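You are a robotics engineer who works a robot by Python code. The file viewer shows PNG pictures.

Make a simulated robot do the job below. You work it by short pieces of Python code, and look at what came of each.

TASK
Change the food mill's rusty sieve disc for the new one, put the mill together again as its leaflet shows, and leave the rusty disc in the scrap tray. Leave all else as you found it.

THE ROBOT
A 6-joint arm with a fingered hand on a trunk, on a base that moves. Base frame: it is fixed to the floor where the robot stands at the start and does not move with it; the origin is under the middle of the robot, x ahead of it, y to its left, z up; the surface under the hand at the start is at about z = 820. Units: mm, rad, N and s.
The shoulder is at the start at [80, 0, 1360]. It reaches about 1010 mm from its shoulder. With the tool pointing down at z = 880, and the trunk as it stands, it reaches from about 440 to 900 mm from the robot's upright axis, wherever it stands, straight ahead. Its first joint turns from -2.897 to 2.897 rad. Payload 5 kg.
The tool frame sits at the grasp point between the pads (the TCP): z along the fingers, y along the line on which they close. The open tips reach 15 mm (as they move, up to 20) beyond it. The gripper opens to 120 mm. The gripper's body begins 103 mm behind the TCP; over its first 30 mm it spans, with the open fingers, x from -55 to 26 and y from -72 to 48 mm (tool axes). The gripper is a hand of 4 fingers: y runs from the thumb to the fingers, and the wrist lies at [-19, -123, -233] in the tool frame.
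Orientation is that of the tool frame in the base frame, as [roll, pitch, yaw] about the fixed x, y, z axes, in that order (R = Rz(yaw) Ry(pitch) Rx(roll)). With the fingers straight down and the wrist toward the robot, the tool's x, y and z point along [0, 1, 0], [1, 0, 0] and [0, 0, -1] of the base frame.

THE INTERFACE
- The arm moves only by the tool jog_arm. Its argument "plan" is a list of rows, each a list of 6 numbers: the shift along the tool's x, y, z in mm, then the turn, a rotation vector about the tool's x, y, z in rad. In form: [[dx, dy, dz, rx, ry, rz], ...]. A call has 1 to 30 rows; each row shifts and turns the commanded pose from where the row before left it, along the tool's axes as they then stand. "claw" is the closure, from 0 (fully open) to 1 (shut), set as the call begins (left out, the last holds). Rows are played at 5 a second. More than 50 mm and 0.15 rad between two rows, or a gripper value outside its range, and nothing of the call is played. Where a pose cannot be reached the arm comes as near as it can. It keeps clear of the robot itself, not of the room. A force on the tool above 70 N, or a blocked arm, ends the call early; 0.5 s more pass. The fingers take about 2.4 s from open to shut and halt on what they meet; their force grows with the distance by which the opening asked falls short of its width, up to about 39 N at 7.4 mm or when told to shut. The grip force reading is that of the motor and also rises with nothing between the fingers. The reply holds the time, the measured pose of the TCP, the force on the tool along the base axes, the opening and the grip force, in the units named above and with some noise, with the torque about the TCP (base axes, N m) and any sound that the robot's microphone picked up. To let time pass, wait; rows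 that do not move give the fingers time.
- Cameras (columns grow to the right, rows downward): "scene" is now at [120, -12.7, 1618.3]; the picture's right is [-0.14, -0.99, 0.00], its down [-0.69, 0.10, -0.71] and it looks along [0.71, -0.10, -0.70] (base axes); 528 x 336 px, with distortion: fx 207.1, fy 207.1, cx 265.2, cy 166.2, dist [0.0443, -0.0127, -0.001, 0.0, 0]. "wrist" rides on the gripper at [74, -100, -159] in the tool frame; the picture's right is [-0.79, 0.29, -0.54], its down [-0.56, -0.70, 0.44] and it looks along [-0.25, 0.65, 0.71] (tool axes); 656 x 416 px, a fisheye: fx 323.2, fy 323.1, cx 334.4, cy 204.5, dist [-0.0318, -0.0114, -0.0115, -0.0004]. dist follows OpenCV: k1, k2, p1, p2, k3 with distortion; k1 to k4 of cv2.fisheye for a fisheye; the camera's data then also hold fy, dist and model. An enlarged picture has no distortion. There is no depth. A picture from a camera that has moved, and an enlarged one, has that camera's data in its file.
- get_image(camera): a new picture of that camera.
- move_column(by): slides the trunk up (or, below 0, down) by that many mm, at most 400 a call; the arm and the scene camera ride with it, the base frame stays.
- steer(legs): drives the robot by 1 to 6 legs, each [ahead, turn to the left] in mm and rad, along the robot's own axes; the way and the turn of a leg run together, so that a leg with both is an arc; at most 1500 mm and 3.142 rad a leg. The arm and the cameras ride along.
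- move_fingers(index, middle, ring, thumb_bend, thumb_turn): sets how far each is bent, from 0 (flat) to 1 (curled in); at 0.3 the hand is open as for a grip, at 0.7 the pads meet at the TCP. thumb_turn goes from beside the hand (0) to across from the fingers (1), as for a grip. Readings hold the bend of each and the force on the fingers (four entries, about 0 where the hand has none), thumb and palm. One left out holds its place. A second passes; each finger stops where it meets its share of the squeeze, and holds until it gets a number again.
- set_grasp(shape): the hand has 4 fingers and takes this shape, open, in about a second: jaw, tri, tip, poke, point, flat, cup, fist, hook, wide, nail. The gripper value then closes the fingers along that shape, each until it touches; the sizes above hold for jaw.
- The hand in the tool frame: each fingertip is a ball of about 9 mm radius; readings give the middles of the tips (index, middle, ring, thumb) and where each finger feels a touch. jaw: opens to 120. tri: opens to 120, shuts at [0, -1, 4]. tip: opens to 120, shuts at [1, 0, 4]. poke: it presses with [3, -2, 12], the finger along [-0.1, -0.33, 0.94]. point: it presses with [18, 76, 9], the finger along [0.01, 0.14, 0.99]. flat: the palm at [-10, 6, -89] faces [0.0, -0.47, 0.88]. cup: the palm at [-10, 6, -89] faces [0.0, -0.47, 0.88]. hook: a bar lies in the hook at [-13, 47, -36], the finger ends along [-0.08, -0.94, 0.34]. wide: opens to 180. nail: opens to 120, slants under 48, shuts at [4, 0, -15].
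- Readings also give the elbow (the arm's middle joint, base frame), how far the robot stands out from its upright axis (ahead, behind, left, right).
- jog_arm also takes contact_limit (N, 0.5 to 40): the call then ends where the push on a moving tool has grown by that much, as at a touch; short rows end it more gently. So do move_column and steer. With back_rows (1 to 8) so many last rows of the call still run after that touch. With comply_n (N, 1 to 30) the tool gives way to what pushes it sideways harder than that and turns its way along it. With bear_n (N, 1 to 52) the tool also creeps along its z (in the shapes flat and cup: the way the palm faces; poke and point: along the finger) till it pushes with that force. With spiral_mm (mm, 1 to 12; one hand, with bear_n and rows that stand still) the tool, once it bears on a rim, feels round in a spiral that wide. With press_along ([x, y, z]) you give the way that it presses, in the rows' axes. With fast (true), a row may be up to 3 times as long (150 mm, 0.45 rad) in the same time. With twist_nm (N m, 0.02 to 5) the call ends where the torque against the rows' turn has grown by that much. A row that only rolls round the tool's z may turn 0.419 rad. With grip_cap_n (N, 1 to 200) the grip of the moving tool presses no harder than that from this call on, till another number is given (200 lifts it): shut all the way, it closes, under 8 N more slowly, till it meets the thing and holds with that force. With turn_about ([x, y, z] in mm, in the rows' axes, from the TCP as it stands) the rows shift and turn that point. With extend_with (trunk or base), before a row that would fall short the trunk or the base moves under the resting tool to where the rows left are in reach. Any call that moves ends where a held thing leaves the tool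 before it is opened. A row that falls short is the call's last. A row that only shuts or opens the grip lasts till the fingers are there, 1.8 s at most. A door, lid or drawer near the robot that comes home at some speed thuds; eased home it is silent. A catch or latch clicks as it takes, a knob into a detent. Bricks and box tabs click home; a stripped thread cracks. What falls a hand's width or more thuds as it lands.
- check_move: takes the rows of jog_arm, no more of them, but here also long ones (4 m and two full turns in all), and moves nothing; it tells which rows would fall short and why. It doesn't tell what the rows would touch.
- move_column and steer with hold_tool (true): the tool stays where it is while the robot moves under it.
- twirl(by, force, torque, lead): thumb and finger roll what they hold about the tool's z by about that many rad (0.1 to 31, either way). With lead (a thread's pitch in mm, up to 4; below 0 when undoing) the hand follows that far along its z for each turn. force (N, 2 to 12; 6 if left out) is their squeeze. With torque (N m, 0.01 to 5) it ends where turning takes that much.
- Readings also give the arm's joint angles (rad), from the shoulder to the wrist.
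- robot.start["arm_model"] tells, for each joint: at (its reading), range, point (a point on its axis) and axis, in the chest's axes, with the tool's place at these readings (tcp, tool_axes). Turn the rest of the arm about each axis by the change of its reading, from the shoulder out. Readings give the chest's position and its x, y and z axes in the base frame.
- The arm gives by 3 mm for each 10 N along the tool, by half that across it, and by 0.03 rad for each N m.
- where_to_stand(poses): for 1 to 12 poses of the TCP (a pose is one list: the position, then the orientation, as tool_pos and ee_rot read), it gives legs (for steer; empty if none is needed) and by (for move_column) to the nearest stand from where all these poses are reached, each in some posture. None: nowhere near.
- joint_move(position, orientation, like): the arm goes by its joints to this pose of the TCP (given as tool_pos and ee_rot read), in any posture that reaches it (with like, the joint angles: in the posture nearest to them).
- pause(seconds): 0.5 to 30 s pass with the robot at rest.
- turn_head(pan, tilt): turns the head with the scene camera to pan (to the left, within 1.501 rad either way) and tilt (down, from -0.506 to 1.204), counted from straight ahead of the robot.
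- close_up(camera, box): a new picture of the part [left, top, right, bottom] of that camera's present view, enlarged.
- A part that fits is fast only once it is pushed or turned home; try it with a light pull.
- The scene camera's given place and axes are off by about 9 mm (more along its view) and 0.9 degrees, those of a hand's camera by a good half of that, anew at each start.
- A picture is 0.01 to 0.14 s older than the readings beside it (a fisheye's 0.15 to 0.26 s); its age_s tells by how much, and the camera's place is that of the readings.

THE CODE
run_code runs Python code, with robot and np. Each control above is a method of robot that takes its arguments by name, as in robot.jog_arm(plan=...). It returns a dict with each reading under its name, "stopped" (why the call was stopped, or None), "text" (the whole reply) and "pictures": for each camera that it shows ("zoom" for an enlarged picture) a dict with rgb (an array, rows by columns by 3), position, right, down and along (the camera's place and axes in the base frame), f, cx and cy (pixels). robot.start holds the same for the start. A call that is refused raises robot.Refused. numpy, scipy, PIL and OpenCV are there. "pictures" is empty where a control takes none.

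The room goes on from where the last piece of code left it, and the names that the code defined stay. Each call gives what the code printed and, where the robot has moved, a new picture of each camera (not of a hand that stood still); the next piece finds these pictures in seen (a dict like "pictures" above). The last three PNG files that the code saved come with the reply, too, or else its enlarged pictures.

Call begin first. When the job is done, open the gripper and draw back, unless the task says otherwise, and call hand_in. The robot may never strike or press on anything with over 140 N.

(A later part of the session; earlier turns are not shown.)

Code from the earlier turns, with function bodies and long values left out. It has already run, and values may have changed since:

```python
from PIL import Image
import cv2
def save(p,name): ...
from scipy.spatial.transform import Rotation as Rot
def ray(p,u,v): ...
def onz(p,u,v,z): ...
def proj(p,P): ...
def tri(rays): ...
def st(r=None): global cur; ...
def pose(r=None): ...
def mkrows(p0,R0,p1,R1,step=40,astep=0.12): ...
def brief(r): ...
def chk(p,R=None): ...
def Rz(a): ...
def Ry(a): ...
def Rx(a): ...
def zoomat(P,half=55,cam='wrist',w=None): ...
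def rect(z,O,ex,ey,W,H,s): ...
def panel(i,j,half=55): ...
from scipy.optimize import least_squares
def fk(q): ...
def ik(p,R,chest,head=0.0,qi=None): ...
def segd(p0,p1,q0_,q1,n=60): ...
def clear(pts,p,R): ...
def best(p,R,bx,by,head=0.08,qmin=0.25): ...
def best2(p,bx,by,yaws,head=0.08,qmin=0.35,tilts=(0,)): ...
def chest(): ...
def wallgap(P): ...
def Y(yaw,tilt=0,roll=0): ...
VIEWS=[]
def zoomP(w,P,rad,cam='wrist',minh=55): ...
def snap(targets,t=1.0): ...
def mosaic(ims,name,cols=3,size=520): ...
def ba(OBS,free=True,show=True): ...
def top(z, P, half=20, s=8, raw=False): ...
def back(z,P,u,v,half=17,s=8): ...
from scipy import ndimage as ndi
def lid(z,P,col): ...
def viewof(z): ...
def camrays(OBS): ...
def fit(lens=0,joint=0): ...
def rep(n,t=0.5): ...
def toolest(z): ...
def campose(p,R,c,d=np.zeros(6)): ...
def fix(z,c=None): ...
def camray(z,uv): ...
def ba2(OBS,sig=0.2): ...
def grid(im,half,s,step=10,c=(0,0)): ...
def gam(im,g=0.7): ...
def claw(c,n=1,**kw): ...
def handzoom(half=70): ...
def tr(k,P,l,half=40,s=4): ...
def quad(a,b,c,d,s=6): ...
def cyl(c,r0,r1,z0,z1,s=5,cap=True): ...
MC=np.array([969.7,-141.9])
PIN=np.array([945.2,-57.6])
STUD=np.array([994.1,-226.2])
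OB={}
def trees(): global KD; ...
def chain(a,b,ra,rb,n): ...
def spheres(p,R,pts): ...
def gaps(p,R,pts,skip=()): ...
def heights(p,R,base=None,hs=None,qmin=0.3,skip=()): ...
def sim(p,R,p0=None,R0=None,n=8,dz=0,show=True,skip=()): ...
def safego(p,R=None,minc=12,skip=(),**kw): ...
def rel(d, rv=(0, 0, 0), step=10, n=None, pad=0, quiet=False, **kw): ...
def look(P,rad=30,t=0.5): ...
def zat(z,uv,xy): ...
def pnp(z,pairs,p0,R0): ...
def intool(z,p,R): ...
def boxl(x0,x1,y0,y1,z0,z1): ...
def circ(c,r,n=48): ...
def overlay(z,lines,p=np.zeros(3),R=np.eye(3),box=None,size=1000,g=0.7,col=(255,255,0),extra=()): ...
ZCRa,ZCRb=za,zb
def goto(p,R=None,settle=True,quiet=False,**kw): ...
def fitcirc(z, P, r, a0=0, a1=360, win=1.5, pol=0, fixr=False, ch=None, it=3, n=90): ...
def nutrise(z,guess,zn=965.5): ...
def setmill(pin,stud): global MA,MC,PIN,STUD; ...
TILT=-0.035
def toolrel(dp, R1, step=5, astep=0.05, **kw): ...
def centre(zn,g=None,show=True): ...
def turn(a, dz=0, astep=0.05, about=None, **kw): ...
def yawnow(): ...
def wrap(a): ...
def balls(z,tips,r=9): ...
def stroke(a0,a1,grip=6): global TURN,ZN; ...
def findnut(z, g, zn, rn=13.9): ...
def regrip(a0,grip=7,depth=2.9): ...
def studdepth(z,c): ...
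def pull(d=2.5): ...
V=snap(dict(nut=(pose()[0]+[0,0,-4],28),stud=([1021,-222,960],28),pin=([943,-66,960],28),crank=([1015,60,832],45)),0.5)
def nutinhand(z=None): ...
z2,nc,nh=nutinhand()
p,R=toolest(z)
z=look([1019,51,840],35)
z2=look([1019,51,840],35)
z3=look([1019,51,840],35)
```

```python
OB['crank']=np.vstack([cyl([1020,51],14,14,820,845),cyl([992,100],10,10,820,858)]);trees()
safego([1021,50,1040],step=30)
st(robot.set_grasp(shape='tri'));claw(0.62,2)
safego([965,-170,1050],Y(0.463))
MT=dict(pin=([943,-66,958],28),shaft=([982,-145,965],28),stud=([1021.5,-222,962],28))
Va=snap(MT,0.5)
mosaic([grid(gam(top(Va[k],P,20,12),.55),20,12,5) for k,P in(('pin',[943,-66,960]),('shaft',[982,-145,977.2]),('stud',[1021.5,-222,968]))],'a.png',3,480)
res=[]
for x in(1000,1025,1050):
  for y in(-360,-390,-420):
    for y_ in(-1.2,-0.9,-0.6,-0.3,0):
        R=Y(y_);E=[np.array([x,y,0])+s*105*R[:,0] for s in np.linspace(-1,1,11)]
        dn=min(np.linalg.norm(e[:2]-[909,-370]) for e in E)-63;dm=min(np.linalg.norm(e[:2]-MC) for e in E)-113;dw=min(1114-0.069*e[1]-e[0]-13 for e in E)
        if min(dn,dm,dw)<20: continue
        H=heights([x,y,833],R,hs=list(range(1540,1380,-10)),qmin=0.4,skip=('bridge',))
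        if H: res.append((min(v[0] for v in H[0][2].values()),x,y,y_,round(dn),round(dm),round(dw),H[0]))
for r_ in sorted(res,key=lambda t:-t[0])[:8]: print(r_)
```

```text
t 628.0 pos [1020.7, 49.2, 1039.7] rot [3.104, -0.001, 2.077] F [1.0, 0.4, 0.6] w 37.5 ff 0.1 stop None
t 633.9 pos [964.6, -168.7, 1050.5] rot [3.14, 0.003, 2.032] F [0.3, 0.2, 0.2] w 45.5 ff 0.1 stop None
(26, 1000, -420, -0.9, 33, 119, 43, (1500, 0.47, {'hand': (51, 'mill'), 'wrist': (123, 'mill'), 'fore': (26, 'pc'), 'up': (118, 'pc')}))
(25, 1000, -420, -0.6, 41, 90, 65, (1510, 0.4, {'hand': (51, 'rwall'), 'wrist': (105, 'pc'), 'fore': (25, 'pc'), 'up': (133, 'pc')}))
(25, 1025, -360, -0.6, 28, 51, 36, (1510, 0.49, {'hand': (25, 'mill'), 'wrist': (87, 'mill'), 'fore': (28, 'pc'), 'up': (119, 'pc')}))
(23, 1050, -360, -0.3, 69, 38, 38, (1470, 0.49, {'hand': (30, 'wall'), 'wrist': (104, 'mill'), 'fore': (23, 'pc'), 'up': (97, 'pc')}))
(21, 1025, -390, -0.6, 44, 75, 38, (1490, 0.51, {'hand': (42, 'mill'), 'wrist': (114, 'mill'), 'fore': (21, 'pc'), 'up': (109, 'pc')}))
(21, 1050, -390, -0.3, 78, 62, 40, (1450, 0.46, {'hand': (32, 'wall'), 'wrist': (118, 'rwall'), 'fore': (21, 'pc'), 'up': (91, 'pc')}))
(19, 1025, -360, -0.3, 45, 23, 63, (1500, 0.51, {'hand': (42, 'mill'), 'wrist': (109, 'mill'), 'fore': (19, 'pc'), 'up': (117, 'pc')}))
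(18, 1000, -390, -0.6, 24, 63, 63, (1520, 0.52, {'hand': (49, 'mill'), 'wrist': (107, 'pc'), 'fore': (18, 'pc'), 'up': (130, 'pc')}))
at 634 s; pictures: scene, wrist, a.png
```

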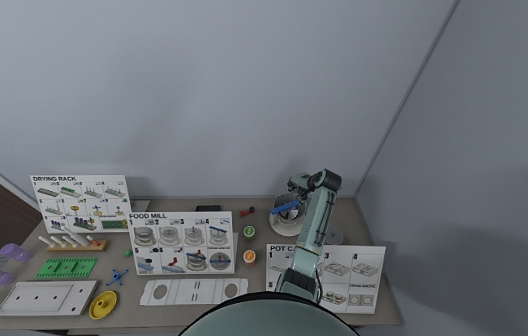

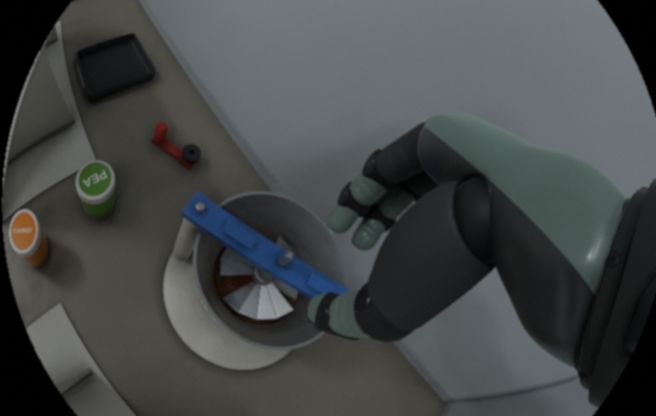

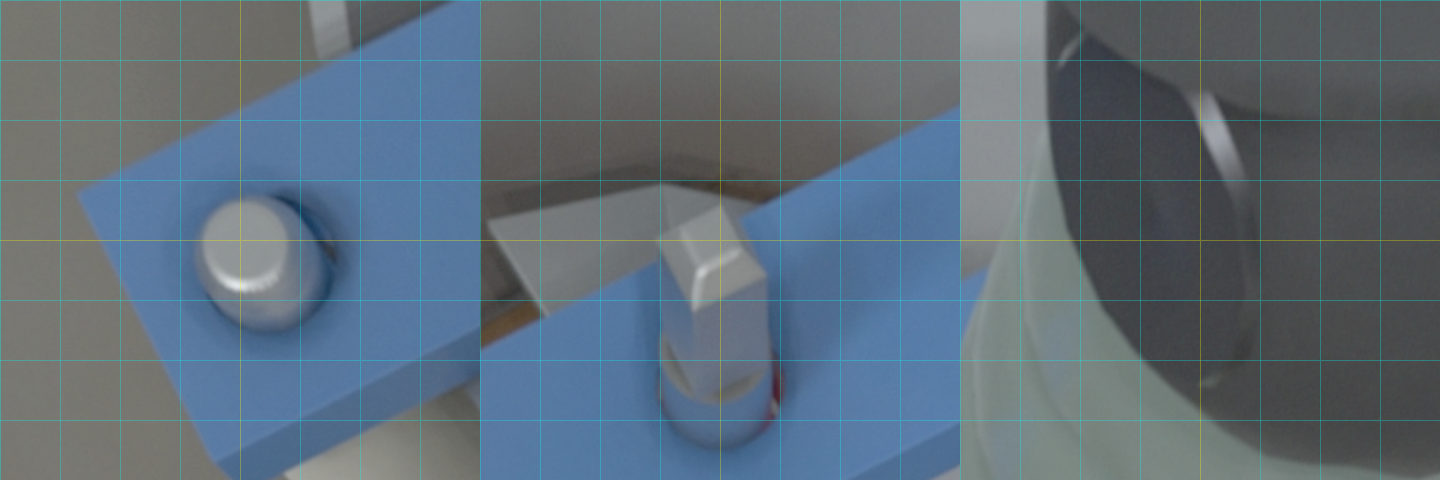

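```python
setmill([942.7,-66.4],[1021.3,-222.4])
RB=Y(MA,TILT);PC3=np.array([0,-0.6,4.4])
safego(np.r_[MC,990]-RB@PC3*[1,1,0],RB,step=15,skip=('shaft',))
z=look(np.r_[MC,958],45);p,R=toolest(z);print(p+R@PC3)
dB=np.array([-np.sin(MA),np.cos(MA),0]);nB=np.array([np.cos(MA),np.sin(MA),0]);RBr=np.stack([dB,-nB,[0,0,1]],1)
BRL=boxl(-101,101,-13,13,-8,0)+[circ((s,0,0),5.5) for s in(-87.7,0,87.7)]+boxl(26,55,-6.8,6.8,0,4)+boxl(-55,-26,-6.8,6.8,0,4)
zf=zoomP(VIEWS[-1]['w'],np.r_[MC,955],110);zf['R']=z['R'];zf['p']=z['p']
Image.fromarray(np.hstack([overlay(z,BRL,np.r_[MC,953.8],RBr,size=800),overlay(zf,BRL,np.r_[MC,953.8],RBr,size=800)])).save('a.png')
```

```text
mill [ 982.  -144.4] 0.467
t 636.2 pos [983.2, -143.2, 990.1] rot [3.112, -0.004, 2.033] F [-0.1, -0.1, -0.1] w 45.5 ff 0.0 stop None
[ 982.886 -144.496  986.267]
at 637 s; pictures: scene, wrist, a.png
```

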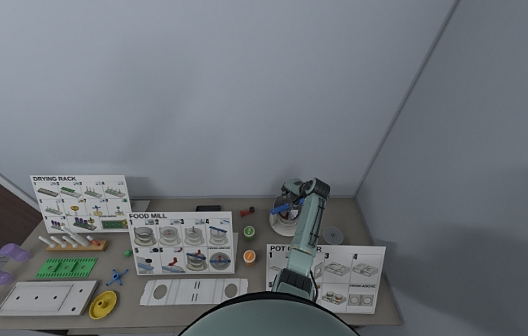

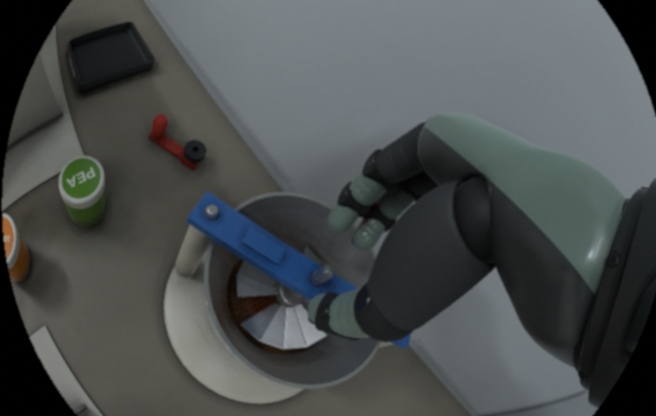

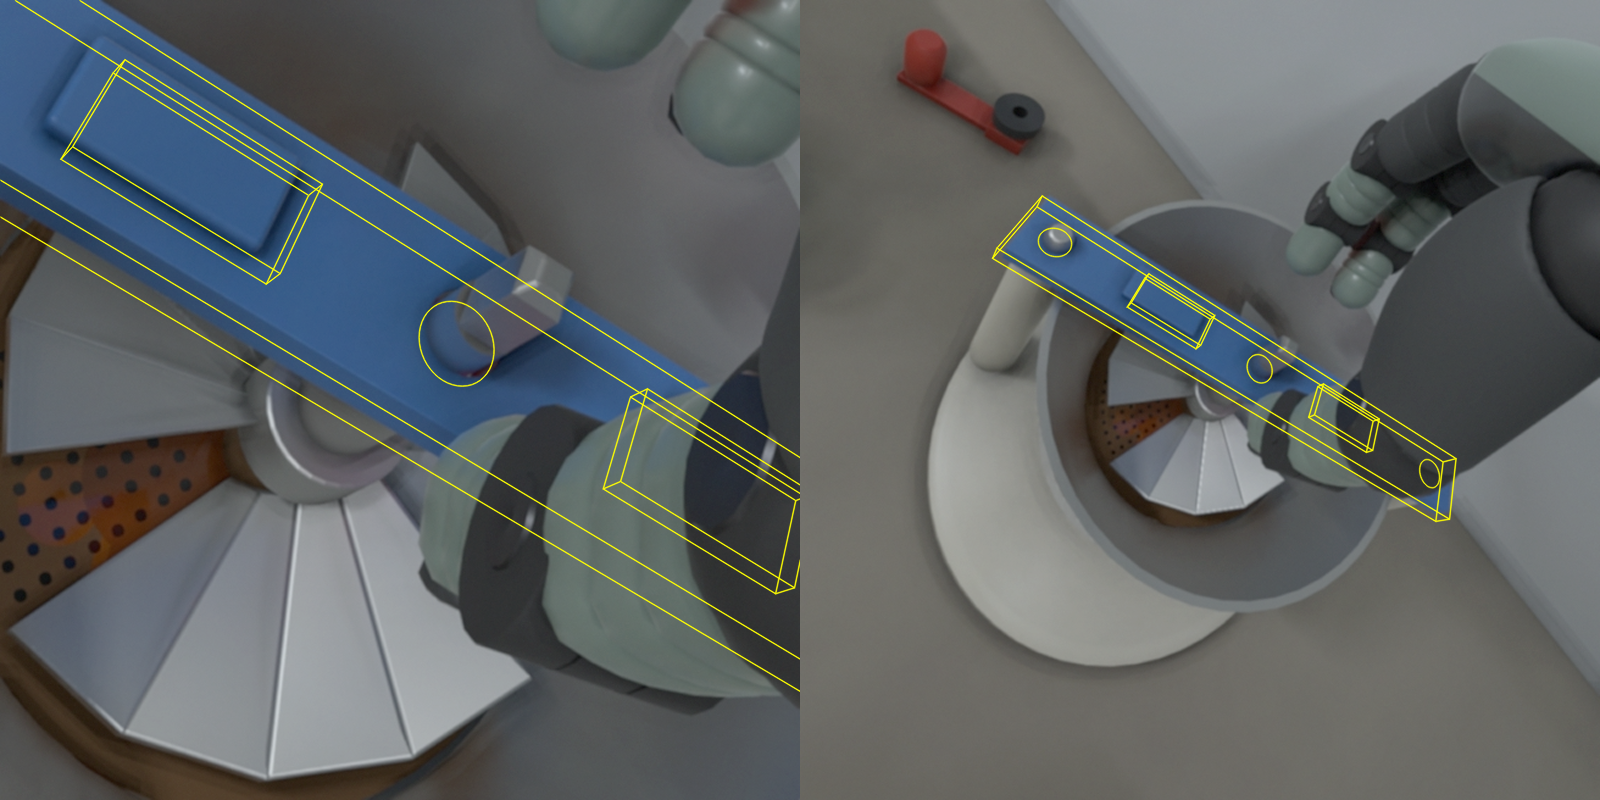

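```python
BRL=boxl(-101,101,-13,13,-8,0)+[circ((s,0,0),5.5) for s in(-87.7,0,87.7)]+boxl(29,59,-6.8,6.8,0,4)+boxl(-59,-29,-6.8,6.8,0,4)
r=rel([0.3,0.2,-34],step=5,contact_limit=3)
r=claw(1.0,6,grip_cap_n=10);brief(r);print(r['fingertips'],r['finger forces'],r.get('touch'),r.get('mean force'))
def zoomf(P,rad):
    V=VIEWS[-1];z=zoomP(V['w'],P,rad);z['R']=V['R'];z['p']=V['p'];return z
ZB0=look(np.r_[MC,953]+dB*20,45);ZB0e=zoomf(np.r_[PIN,953],30);PB0=toolest(ZB0);print(PB0[0])
for i in range(3):
    r=rel([0,0,4],step=1,pad=2,contact_limit=5);print(r.get('mean force'),r['moment'])
    if r['stopped']: break
ZB1=look(pose()[0]+dB*20,45);ZB1e=zoomf(pose()[0]+dB*88-[0,0,4],30)
mosaic([gam(i['rgb'],.6) for i in(ZB0,ZB0e,ZB1,ZB1e)],'a.png',2,560)
```

```text
t 638.6 pos [982.3, -144.2, 956.3] rot [3.112, -0.006, 2.033] F [-0.4, 0.4, -0.6] w 45.5 ff 0.1 stop None
t 641.1 pos [982.3, -144.2, 956.2] rot [3.112, -0.004, 2.033] F [-0.6, 0.6, -0.4] w 21.3 ff 10.2 stop None
[[10.7, 18.6, 4.4], [-11.7, 19.4, 4.6], [-32.3, -7.8, -77.1], [0.4, -21.3, 2.9]] [4.5, 4.0, 0.0, 0.0, 8.5, 0.0] [[10.9, 12.1, 4.1], [-11.3, 12.1, 4.0], None, [-0.2, -13.6, 4.1]] [-0.09, 0.02, 0.22]
[ 981.965 -144.054  955.579]
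t 643.0 pos [983.1, -144.6, 960.4] rot [3.11, -0.004, 2.032] F [-0.9, 0.3, -0.8] w 21.3 ff 10.0 stop None
[-0.17, 0.02, -0.83] [0.04, 0.02, 0.04]
t 644.4 pos [981.9, -143.6, 964.2] rot [3.112, -0.003, 2.033] F [-0.3, 1.1, -0.2] w 21.3 ff 9.9 stop None
[0.26, 0.15, -0.28] [0.0, -0.01, 0.02]
t 645.8 pos [981.9, -143.6, 968.0] rot [3.112, -0.003, 2.033] F [0.5, 0.1, 0.1] w 21.3 ff 10.5 stop None
[-0.36, -0.22, -0.36] [0.03, -0.01, 0.03]
at 646 s; pictures: scene, wrist, a.png
```

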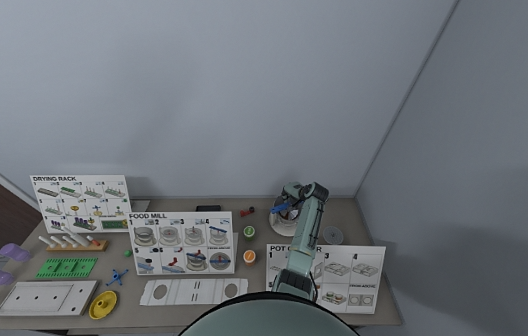

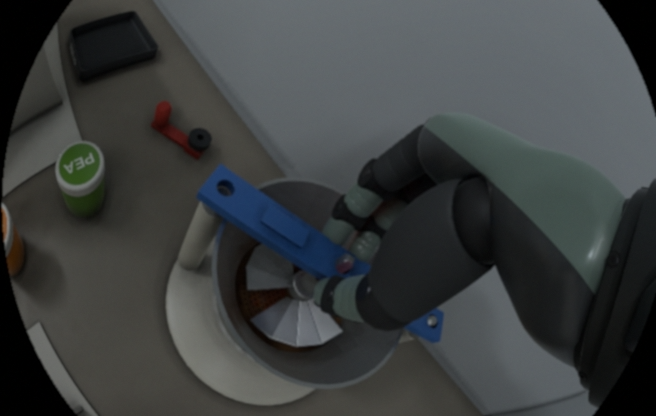

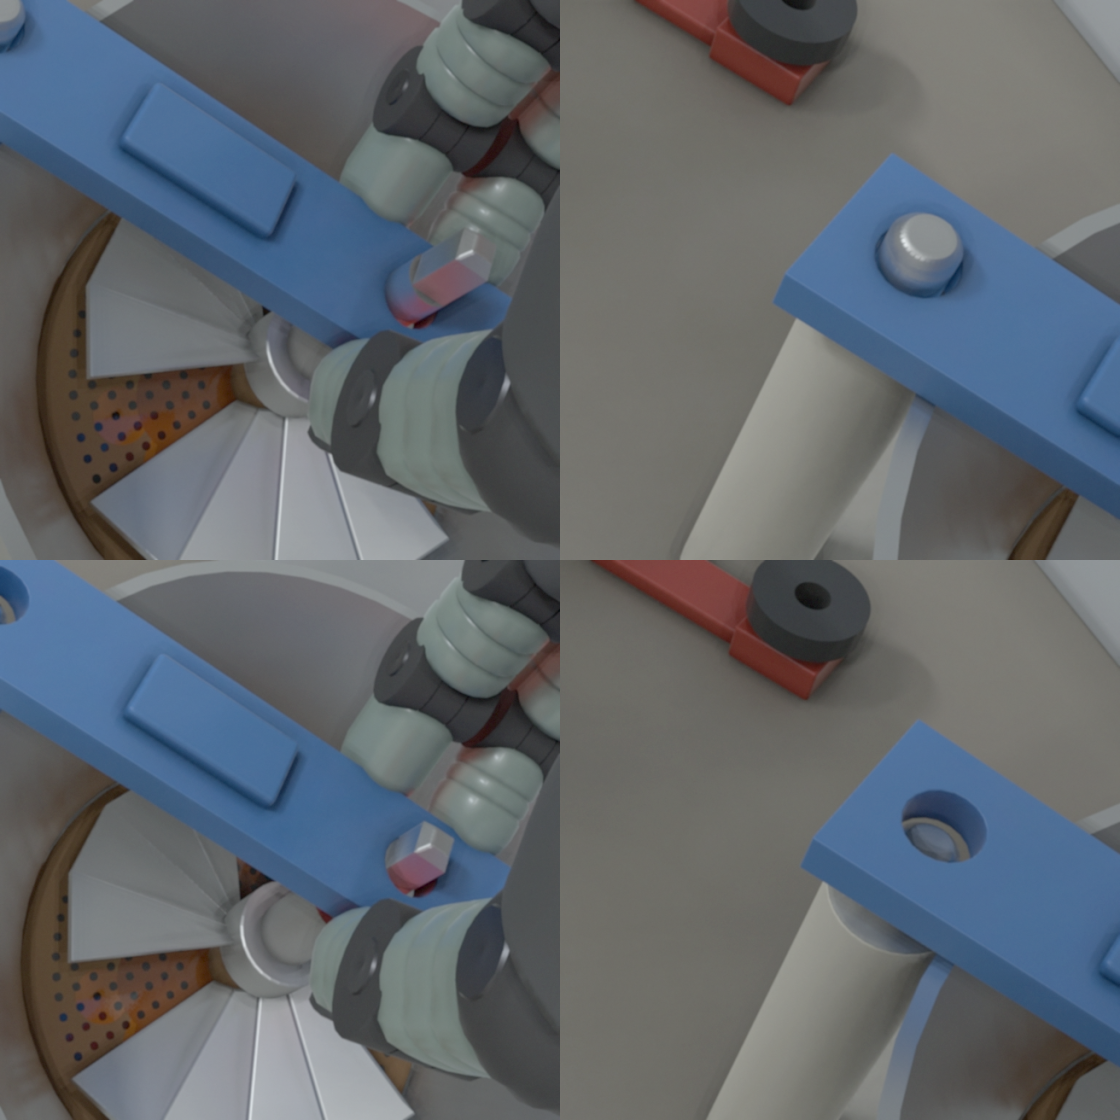

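```python
for i in range(3):
    r=rel([0,0,7],step=1.5,pad=2,contact_limit=4);print(r.get('mean force'),r['moment'])
    if r['stopped']: break
if not r['stopped']: rel([0,0,25],step=5,contact_limit=4)
def bviews():
    p,R=pose();z=look(p+R@[10,0,2],30);return [z,zoomf(p+R@[88,0,2],25),zoomf(p+R@[-88,0,2],25)]
BV1=bviews();print(cur['fingertips'],cur['mean force'])
mosaic([gam(i['rgb'],.6) for i in BV1],'a.png',3,600)
```

```text
t 648.0 pos [982.9, -143.6, 975.5] rot [3.112, -0.003, 2.033] F [0.6, -0.1, -0.9] w 20.6 ff 10.0 stop None
[0.18, -0.18, -0.83] [-0.02, 0.0, 0.01]
t 649.5 pos [982.5, -145.5, 982.8] rot [3.11, -0.003, 2.034] F [-0.1, -0.6, -0.8] w 20.6 ff 10.0 stop None
[-0.23, -0.47, -0.73] [0.01, -0.01, -0.01]
t 651.1 pos [981.7, -143.6, 989.6] rot [3.11, -0.002, 2.034] F [0.2, -0.7, -1.3] w 20.8 ff 9.8 stop None
[-0.27, -0.2, -0.35] [-0.01, 0.03, -0.02]
t 652.6 pos [981.6, -144.1, 1013.1] rot [3.11, -0.002, 2.034] F [-0.6, -0.7, -0.3] w 20.8 ff 10.1 stop None
[[11.4, 19.1, 4.8], [-12.1, 19.4, 4.9], [-33.7, -5.0, -78.0], [-0.1, -22.5, 2.9]] [-0.03, -0.09, -0.72]
at 653 s; pictures: scene, wrist, a.png
```

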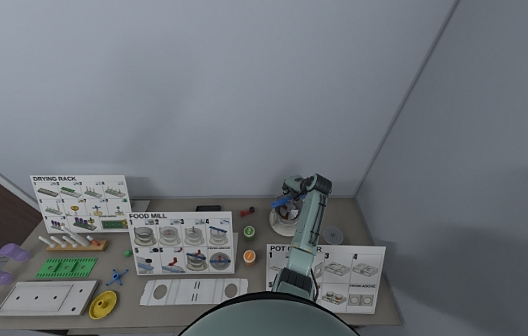

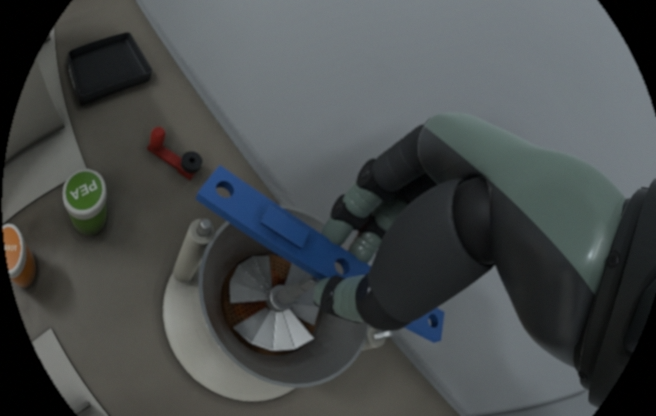

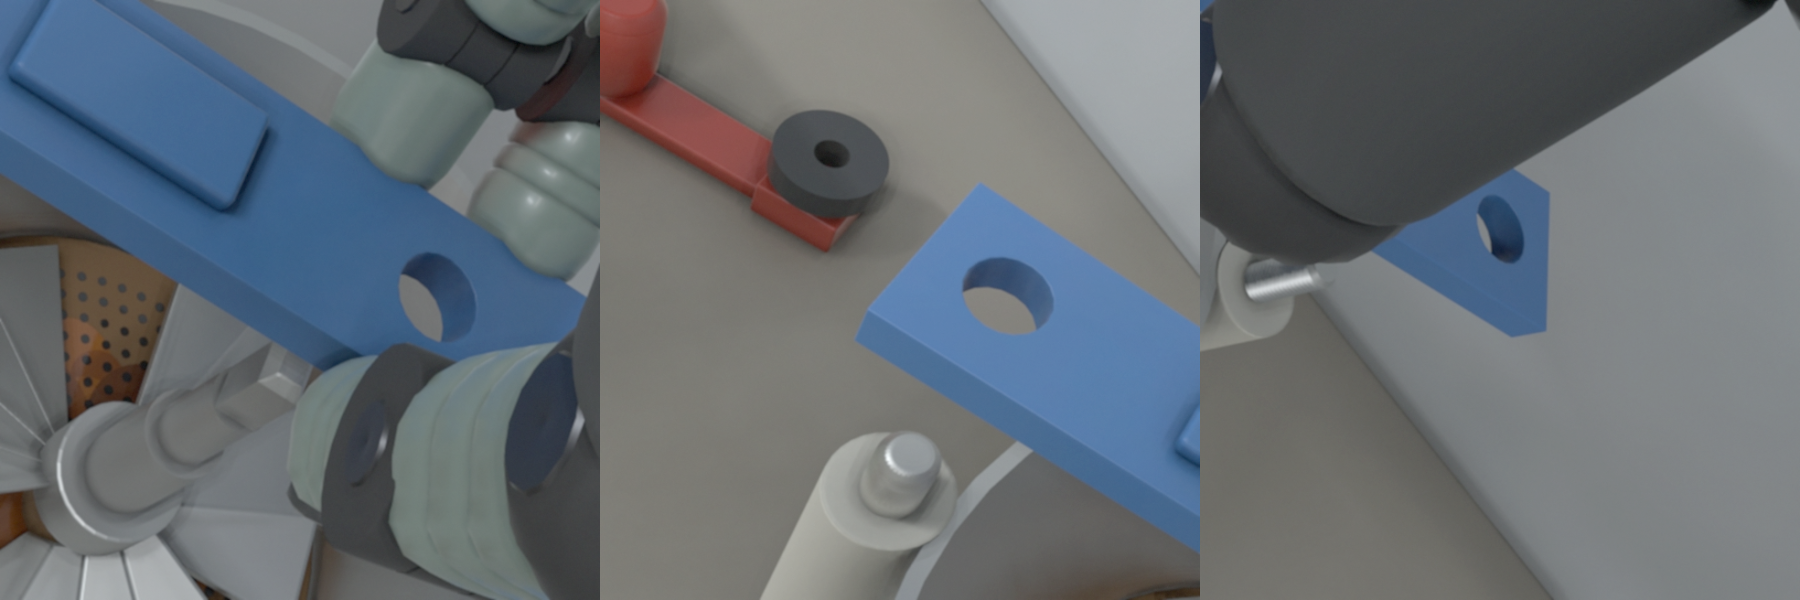

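```python
def pnpm(obs,p0,R0,show=True):
    Z=[fix(o[0]) for o in obs]
    def f(x):
        R=Rot.from_rotvec(x[3:]).as_matrix()@R0;r=[]
        for zz,(z,M,uv) in zip(Z,obs):
            P=R@np.array(M,float)+x[:3];r+=list(np.cross(P-zz['position'],ray(zz,*uv)[1]))
        return np.array(r)
    s=least_squares(f,np.r_[p0,0,0,0],x_scale=[1,1,1,.02,.02,.02],loss='soft_l1',f_scale=0.3)
    R=Rot.from_rotvec(s.x[3:]).as_matrix()@R0
    if show: print('pnp pos',s.x[:3].round(1),'rpy',Rot.from_matrix(R).as_euler('xyz',degrees=True).round(1),'res',np.linalg.norm(s.fun.reshape(-1,3),axis=1).round(2))
    return s.x[:3],R
k=656/600
obs=[(BV1[0],(0,0,0),(437*k,297*k)),(BV1[1],(87.7,0,0),(408*k,296*k)),(BV1[1],(100.7,-13,0),(381*k,184*k)),(BV1[1],(100.7,13,0),(270*k,309*k)),(BV1[1],(100.7,13,-8),(257*k,341*k)),
 (BV1[2],(-87.7,0,0),(300*k,229*k)),(BV1[2],(-100.7,-13,0),(349*k,192*k)),(BV1[2],(-100.7,13,0),(346*k,330*k)),(BV1[2],(-100.7,13,-8),(313*k,337*k))]
pb,Rb=pnpm(obs,pose()[0],RBr);bp,bR=intool(BV1[0],pb,Rb);print(bp,bR)
def resample(L,ds=1.0):
    L=np.array(L,float);s=np.r_[0,np.cumsum(np.linalg.norm(np.diff(L,axis=0),axis=1))];t=np.arange(ds/2,s[-1],ds)
    P=np.stack([np.interp(t,s,L[:,i]) for i in range(3)],1);Q=np.stack([np.interp(t+0.1,s,L[:,i]) for i in range(3)],1)
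    return P,Q
def edgefit(zs,lines,p,R,wins=(1.5,0.8,0.5,0.4),ds=0.8,chan=None,prior=None,show=True,minG=0.012):
    PQ=[resample(L,ds) for L in lines];M=np.vstack([a for a,b in PQ]);M2=np.vstack([b for a,b in PQ])
    Z=[fix(z) for z in zs];IM=[cv2.GaussianBlur(np.sqrt(np.asarray(z['rgb']).astype(np.float32)/255),(0,0),1.0) for z in zs]
    pI,RI=p.copy(),R.copy()
    for win in wins:
        data=[]
        for zz,im in zip(Z,IM):
            P=M@R.T+p;U=proj(zz,P);T=proj(zz,M2@R.T+p)-U;T/=np.linalg.norm(T,axis=1)[:,None]+1e-12;N=np.stack([-T[:,1],T[:,0]],1)
            sc=np.linalg.norm(proj(zz,P+0.1*np.cross(np.cross(P-zz['position'],(M2-M)@R.T),P-zz['position']+0*P)*0+0.1*zz['right'])-U,axis=1)/0.1
            ok=(U[:,0]>12)&(U[:,1]>12)&(U[:,0]<im.shape[1]-12)&(U[:,1]<im.shape[0]-12)
            if not ok.any(): continue
            t=np.linspace(-win,win,41);uv=(U[ok,None,:]+N[ok,None,:]*(t[None,:]*sc[ok,None])[...,None]).astype(np.float32)
            S=cv2.remap(im,uv[...,0],uv[...,1],cv2.INTER_LINEAR)
            G=np.linalg.norm(ndi.gaussian_filter1d(S,max(1,0.07/(t[1]-t[0])),axis=1,order=1,mode='nearest'),axis=2)/(t[1]-t[0])
            j=G.argmax(1);gm=G.max(1);good=(j>1)&(j<39)&(gm>minG*5)
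            idx=np.where(ok)[0][good];E=uv[np.arange(len(j)),j][good]
            data.append((zz,M[idx],E,N[idx],sc[idx],np.minimum(gm[good]/0.2,1)**0.5))
        def f(x):
            Rn=Rot.from_rotvec(x[3:]).as_matrix()@R
            r=[((proj(zz,m@Rn.T+p+x[:3])-E)*N).sum(1)/sc*w for zz,m,E,N,sc,w in data if len(m)]
            if prior is not None: r.append(prior(p+x[:3],Rn))
            return np.concatenate(r)
        s=least_squares(f,np.zeros(6),x_scale=[1,1,1,.02,.02,.02],loss='cauchy',f_scale=max(0.08,win/6))
        p=p+s.x[:3];R=Rot.from_rotvec(s.x[3:]).as_matrix()@R
    if show: print('edge pos',p.round(1),'rpy',Rot.from_matrix(R).as_euler('xyz',degrees=True).round(1),'n',len(s.fun),'med',np.median(np.abs(s.fun)).round(3))
    return p,R
a_,b_=100.7,13
BRE=[circ((s,0,0),5.4) for s in(-87.7,0,87.7)]+[[(25,-b_,0),(a_,-b_,0),(a_,b_,0),(15,b_,0)],[(15,b_,-8),(a_,b_,-8),(a_,b_,0)],[(-88,-b_,0),(-a_,-b_,0),(-a_,b_,0),(-a_,b_,-8),(-70,b_,-8)]]
pb,Rb=edgefit(BV1,BRE,pb,Rb);bp,bR=intool(BV1[0],pb,Rb);print(bp)
Image.fromarray(np.hstack([overlay(z,BRE,pb,Rb,size=600) for z in BV1])).save('a.png')
```

```text
pnp pos [ 983.8 -145.9 1010.2] rpy [  0.9   0.7 116.7] res [0.14 1.1  0.09 0.12 0.24 0.71 0.19 0.26 0.23]
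[-1.61   0.617  3.941] [[ 1.    -0.003  0.015]
 [-0.004 -0.999  0.047]
 [ 0.015 -0.047 -0.999]]
edge pos [ 983.7 -145.7 1010.2] rpy [ -0.6   0.8 116.7] n 531 med 0.04
[-1.302  0.599  3.941]
at 653 s; pictures: a.png
```

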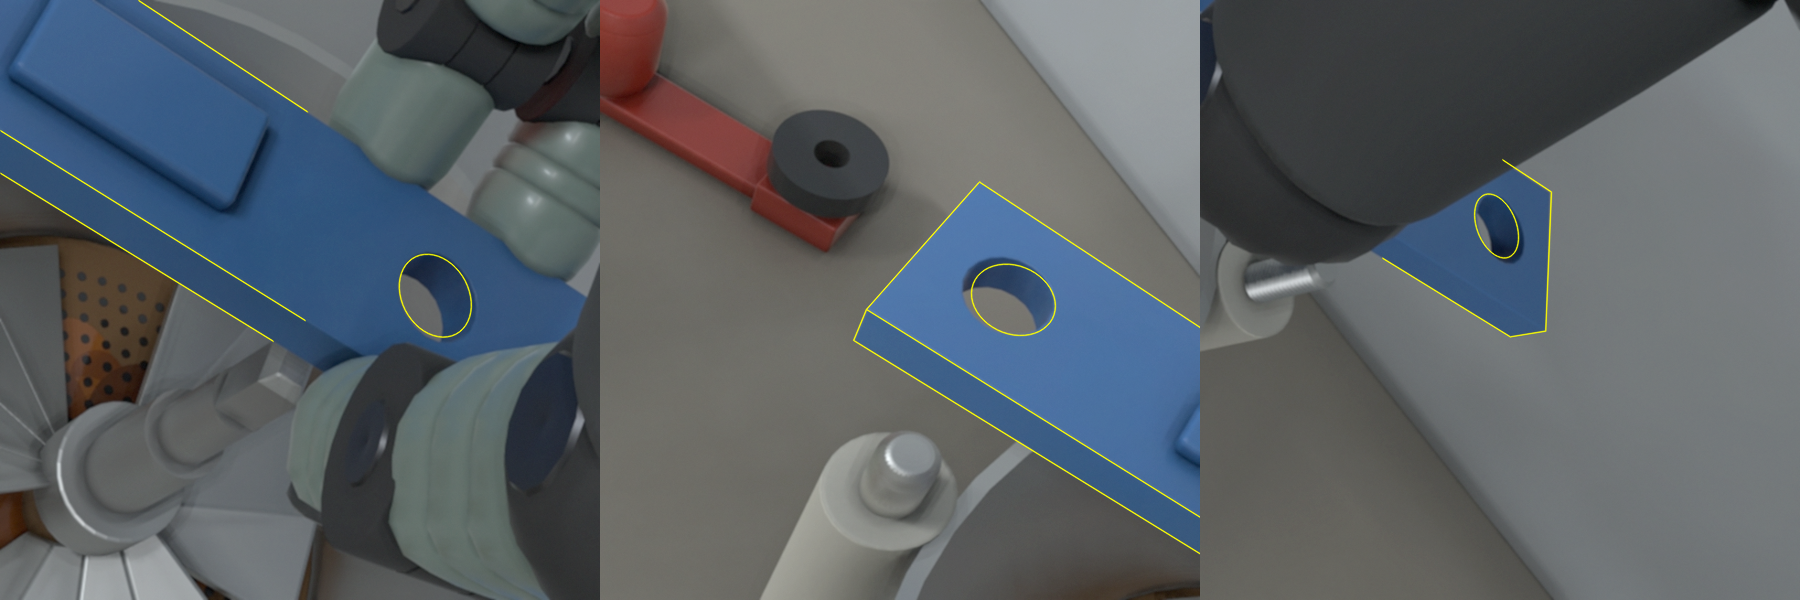

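```python
a_,b_=100,12.9
BRE=[circ((s,0,0),5.7) for s in(-88,0,88)]+[[(25,-b_,0),(a_,-b_,0),(a_,b_,0),(15,b_,0)],[(15,b_,-8),(a_,b_,-8),(a_,b_,0)],[(-88,-b_,0),(-a_,-b_,0),(-a_,b_,0),(-a_,b_,-8),(-70,b_,-8)]]
pb,Rb=edgefit(BV1,BRE,pb,Rb);bp,bR=intool(BV1[0],pb,Rb);print(bp)
del OB['bridge'];OB['new']=cyl([909,-370.5],50,50,820,823);trees()
safego([982,-144,1060],step=20)
RP=Y(-0.7,TILT)
safego([1015,-395,1060],RP,astep=0.08,step=25)
for dz in(-45,-50,-55,-60): print(dz,end=' ');sim([1015,-395,832],RP,pose()[0]+[0,0,dz],RP,dz=dz,n=10,skip=('new',))
```

```text
edge pos [ 982.6 -145.8 1011.6] rpy [ -0.3   0.5 116.8] n 559 med 0.041
[-0.927 -0.365  2.495]
t 654.6 pos [981.5, -144.4, 1060.5] rot [3.109, -0.004, 2.033] F [0.3, 0.5, -1.5] w 20.8 ff 10.3 stop None
t 658.7 pos [1016.6, -395.3, 1059.8] rot [3.105, -0.001, 0.872] F [0.0, 0.3, 0.1] w 20.8 ff 10.2 stop None
-45 gaps {'hand': (41, 'mill'), 'wrist': (109, 'mill'), 'fore': (26, 'pc'), 'up': (122, 'pc')} ikerr 0.0 q [ 0.52  0.76  0.    0.35 -0.35 -0.47  0.51]
-50 gaps {'hand': (41, 'mill'), 'wrist': (109, 'mill'), 'fore': (21, 'pc'), 'up': (119, 'pc')} ikerr 0.0 q [ 0.52  0.72  0.    0.44 -0.32 -0.52  0.48]
-55 gaps {'hand': (41, 'mill'), 'wrist': (109, 'mill'), 'fore': (17, 'pc'), 'up': (115, 'pc')} ikerr 0.0 q [ 0.52  0.7   0.    0.5  -0.3  -0.56  0.45]
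-60 gaps {'hand': (41, 'mill'), 'wrist': (109, 'mill'), 'fore': (12, 'pc'), 'up': (112, 'pc')} ikerr 0.0 q [ 0.52  0.68  0.    0.55 -0.28 -0.59  0.43]
at 659 s; pictures: scene, wrist
```

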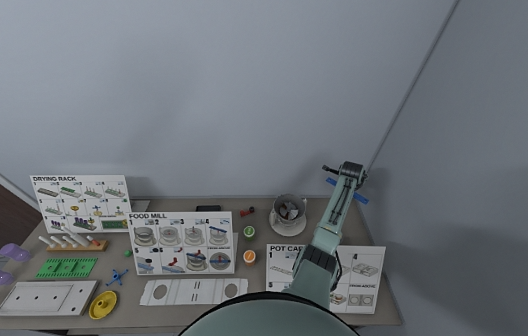

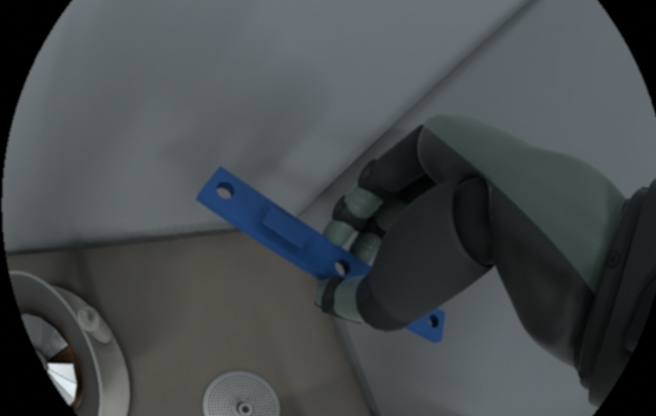

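```python
r=st(robot.move_column(by=-46));brief(r);st(robot.pause(seconds=0.5));print(cur['chest position'])
safego([1015,-395,900],RP,step=20,skip=('new',))
safego([1015,-395,852],RP,step=10,skip=('new',),contact_limit=5)
print(cur['joint angles'],cur['elbow'],cur['chest position'])
r=robot.close_up(camera='scene',box=[270,190,400,320]); save(r['pictures']['zoom'],'b.png')
```

```text
t 659.8 pos [1018.2, -395.5, 1015.6] rot [3.103, -0.001, 0.871] F [0.6, -0.1, -0.3] w 20.8 ff 10.4 stop None
[286.5, -71.6, 1513.7]
t 662.4 pos [1014.0, -393.7, 899.9] rot [3.107, 0.0, 0.87] F [0.5, -0.3, -0.3] w 20.8 ff 9.4 stop None
t 665.4 pos [1014.5, -395.2, 851.7] rot [3.107, 0.0, 0.87] F [-0.2, -0.2, -0.2] w 20.8 ff 10.0 stop None
[0.525, 0.667, 0.0, 0.606, -0.269, -0.623, 0.414] [619.3, -189.1, 1217.8] [286.5, -71.6, 1513.7]
at 665 s; pictures: scene, wrist, b.png
```

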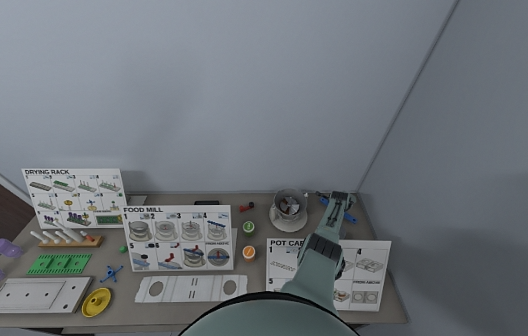

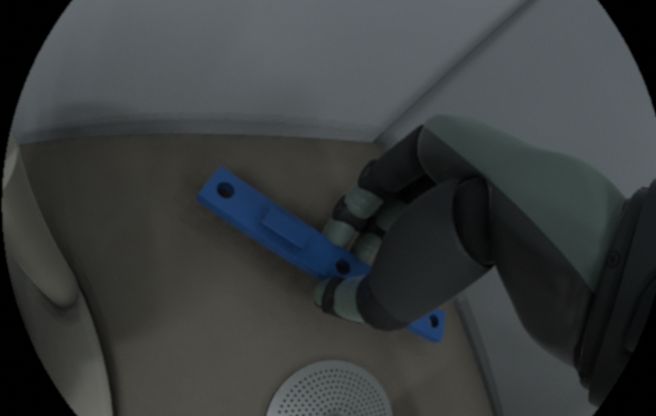

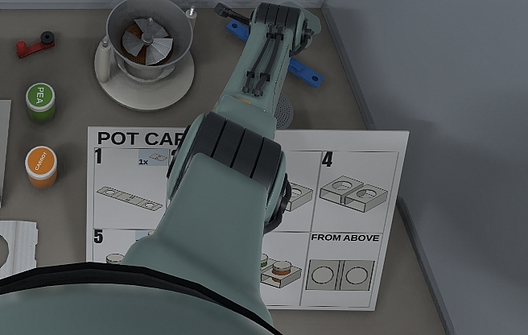

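```python
rel([0,0,-12],step=4,contact_limit=3)
r=rel([0,0,-10],step=1,contact_limit=2.5)
r=st(robot.pause(seconds=0.5));print(r['tool_pos'],r['mean force'],r['finger forces'],r.get('touch'),r['joint angles'])
ZTOUCH_B=r['tool_pos'][2]
if r['mean force'][2]>1.0: rel([0,0,0.7],n=1)
r=claw(0.66,4);brief(r)
BV2=bviews()
rel([0,0,35],step=7)
mosaic([gam(i['rgb'],.6) for i in BV2],'a.png',3,600)
pb,Rb=edgefit(BV2,BRE,pose()[0]*[1,1,0]+[0,0,828.5],np.array(RP@bR),wins=(3,1.5,0.8,0.5,0.4))
Image.fromarray(np.hstack([overlay(z,BRE,pb,Rb,size=600) for z in BV2])).save('a.png')
```

```text
t 666.5 pos [1015.0, -396.0, 840.4] rot [3.107, 0.0, 0.87] F [0.2, -0.4, -0.8] w 20.8 ff 10.0 stop None
t 668.5 pos [1015.1, -395.7, 835.9] rot [3.108, 0.0, 0.872] F [0.6, 0.1, -0.5] w 21.8 ff 9.5 stop stopped in row 7: the force on the tool changed by as much as was asked; the commanded pose now lies on the row's line, as far along as the tool got
[1015.2, -395.7, 835.9] [-0.06, 0.26, 0.68] [4.4, 4.7, 0.0, 0.1, 10.1, 0.0] [[10.0, 11.0, 5.4], [-11.9, 11.9, 4.0], None, [0.6, -16.1, 4.8]] [0.527, 0.731, 0.0, 0.429, -0.318, -0.517, 0.471]
t 671.3 pos [1015.1, -395.5, 836.0] rot [3.108, 0.0, 0.872] F [-0.3, 0.2, 0.8] w 42.4 ff 0.0 stop None
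t 673.1 pos [1015.2, -396.9, 871.1] rot [3.104, -0.001, 0.871] F [-0.4, 0.3, 0.0] w 41.9 ff 0.0 stop None
edge pos [1014.2 -397.9  826.4] rpy [-1.   0.3 51.8] n 518 med 0.024
at 673 s; pictures: scene, wrist, a.png
```

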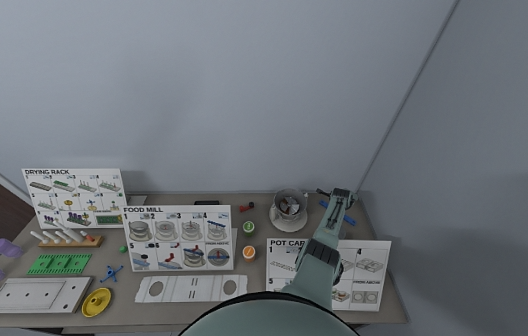

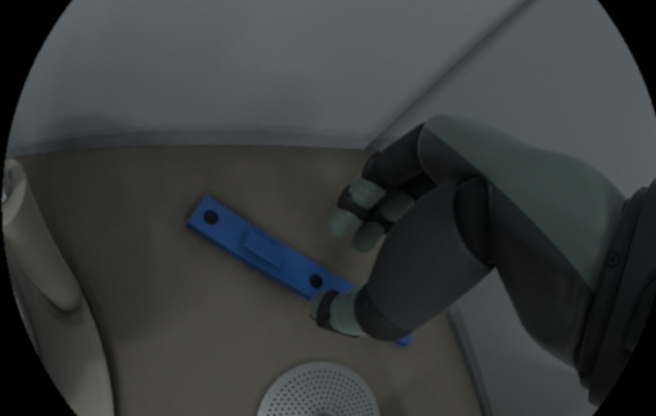

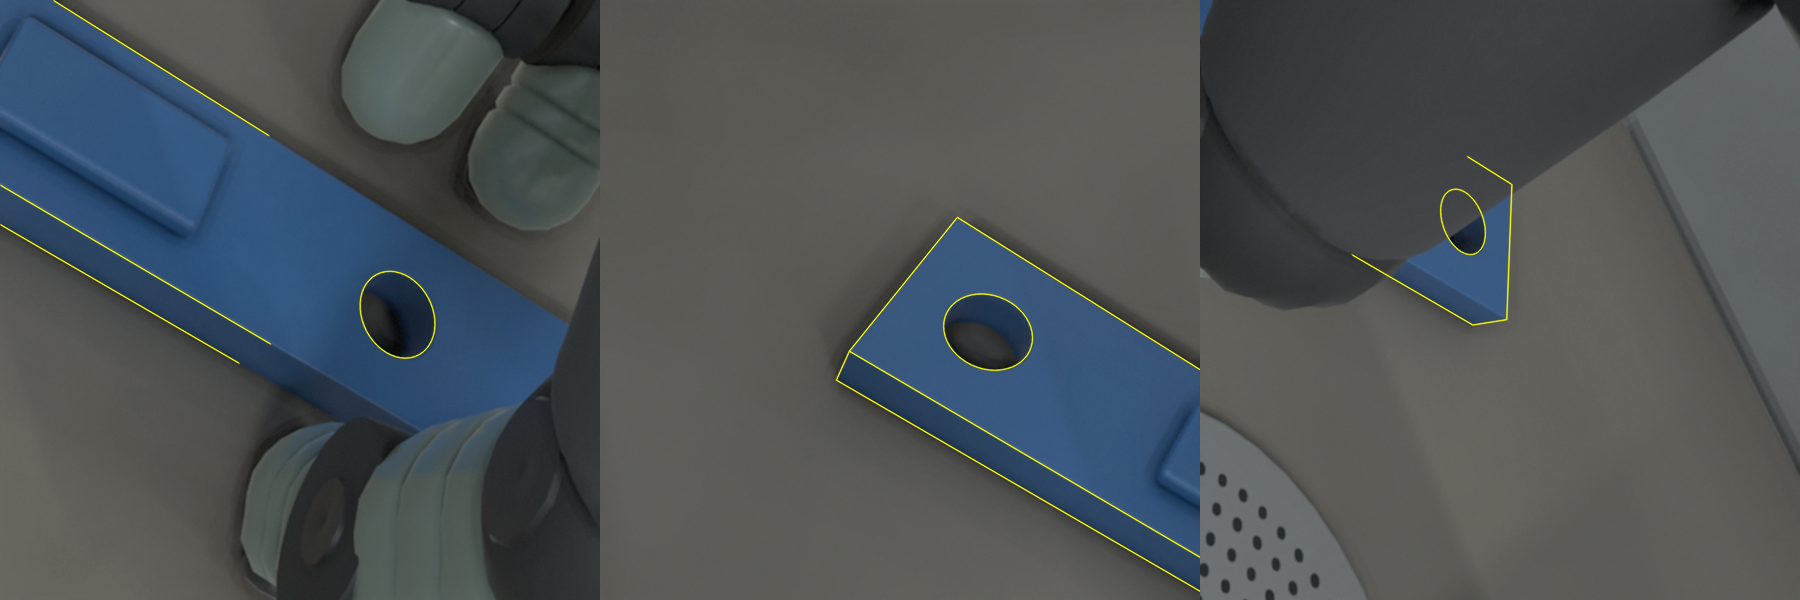

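```python
BRP=(pb.copy(),Rb.copy())
OB['pbridge']=quad(*[pb+Rb@np.array([a*100,b*13,4.]) for a,b in((-1,-1),(-1,1),(1,1),(1,-1))],4);trees()
safego([1015,-395,1010],step=30,skip=('new',))
r=st(robot.move_column(by=46));st(robot.set_grasp(shape='tip'));claw(0.5,2);print(cur['chest position'])
BT=dict(blade=(np.r_[MC,915],58),shaft=(np.r_[MC,955],30),pin=(np.r_[PIN,955],25),stud=(np.r_[STUD,958],25))
nb=len(VIEWS)
for p_,R_ in[([985,-215,1040],Y(-1.2)),([965,-195,1030],Y(-0.3)),([1000,-195,1030],Y(0.8)),([930,-185,1030],Y(0.1))]:
    safego(p_,R_);snap(BT,0.5)
mosaic([gam(V['blade']['rgb'],.6) for V in VIEWS[nb:]],'a.png',2,656)
mosaic([gam(V[k]['rgb'],.6) for k in('shaft','pin','stud') for V in VIEWS[nb:] if k in V],'b.png',4,400)
```

```text
t 675.1 pos [1015.5, -393.8, 1012.0] rot [3.106, 0.001, 0.871] F [0.5, -0.9, -0.3] w 42.0 ff 0.1 stop None
[287.9, -72.6, 1560.1]
t 681.2 pos [983.4, -216.0, 1041.3] rot [3.139, 0.003, 0.373] F [-0.7, 0.3, 0.0] w 60.1 ff 0.1 stop None
t 684.2 pos [965.5, -194.8, 1030.6] rot [3.141, -0.004, 1.272] F [0.8, 0.0, -0.5] w 60.1 ff 0.1 stop None
t 687.6 pos [998.5, -194.8, 1029.2] rot [-3.141, 0.002, 2.37] F [0.1, -0.1, 0.1] w 60.1 ff 0.1 stop None
t 690.3 pos [930.9, -184.7, 1030.1] rot [3.14, -0.003, 1.674] F [-0.2, -0.5, 0.2] w 60.1 ff 0.1 stop None
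at 691 s; pictures: scene, wrist, a.png, b.png
```

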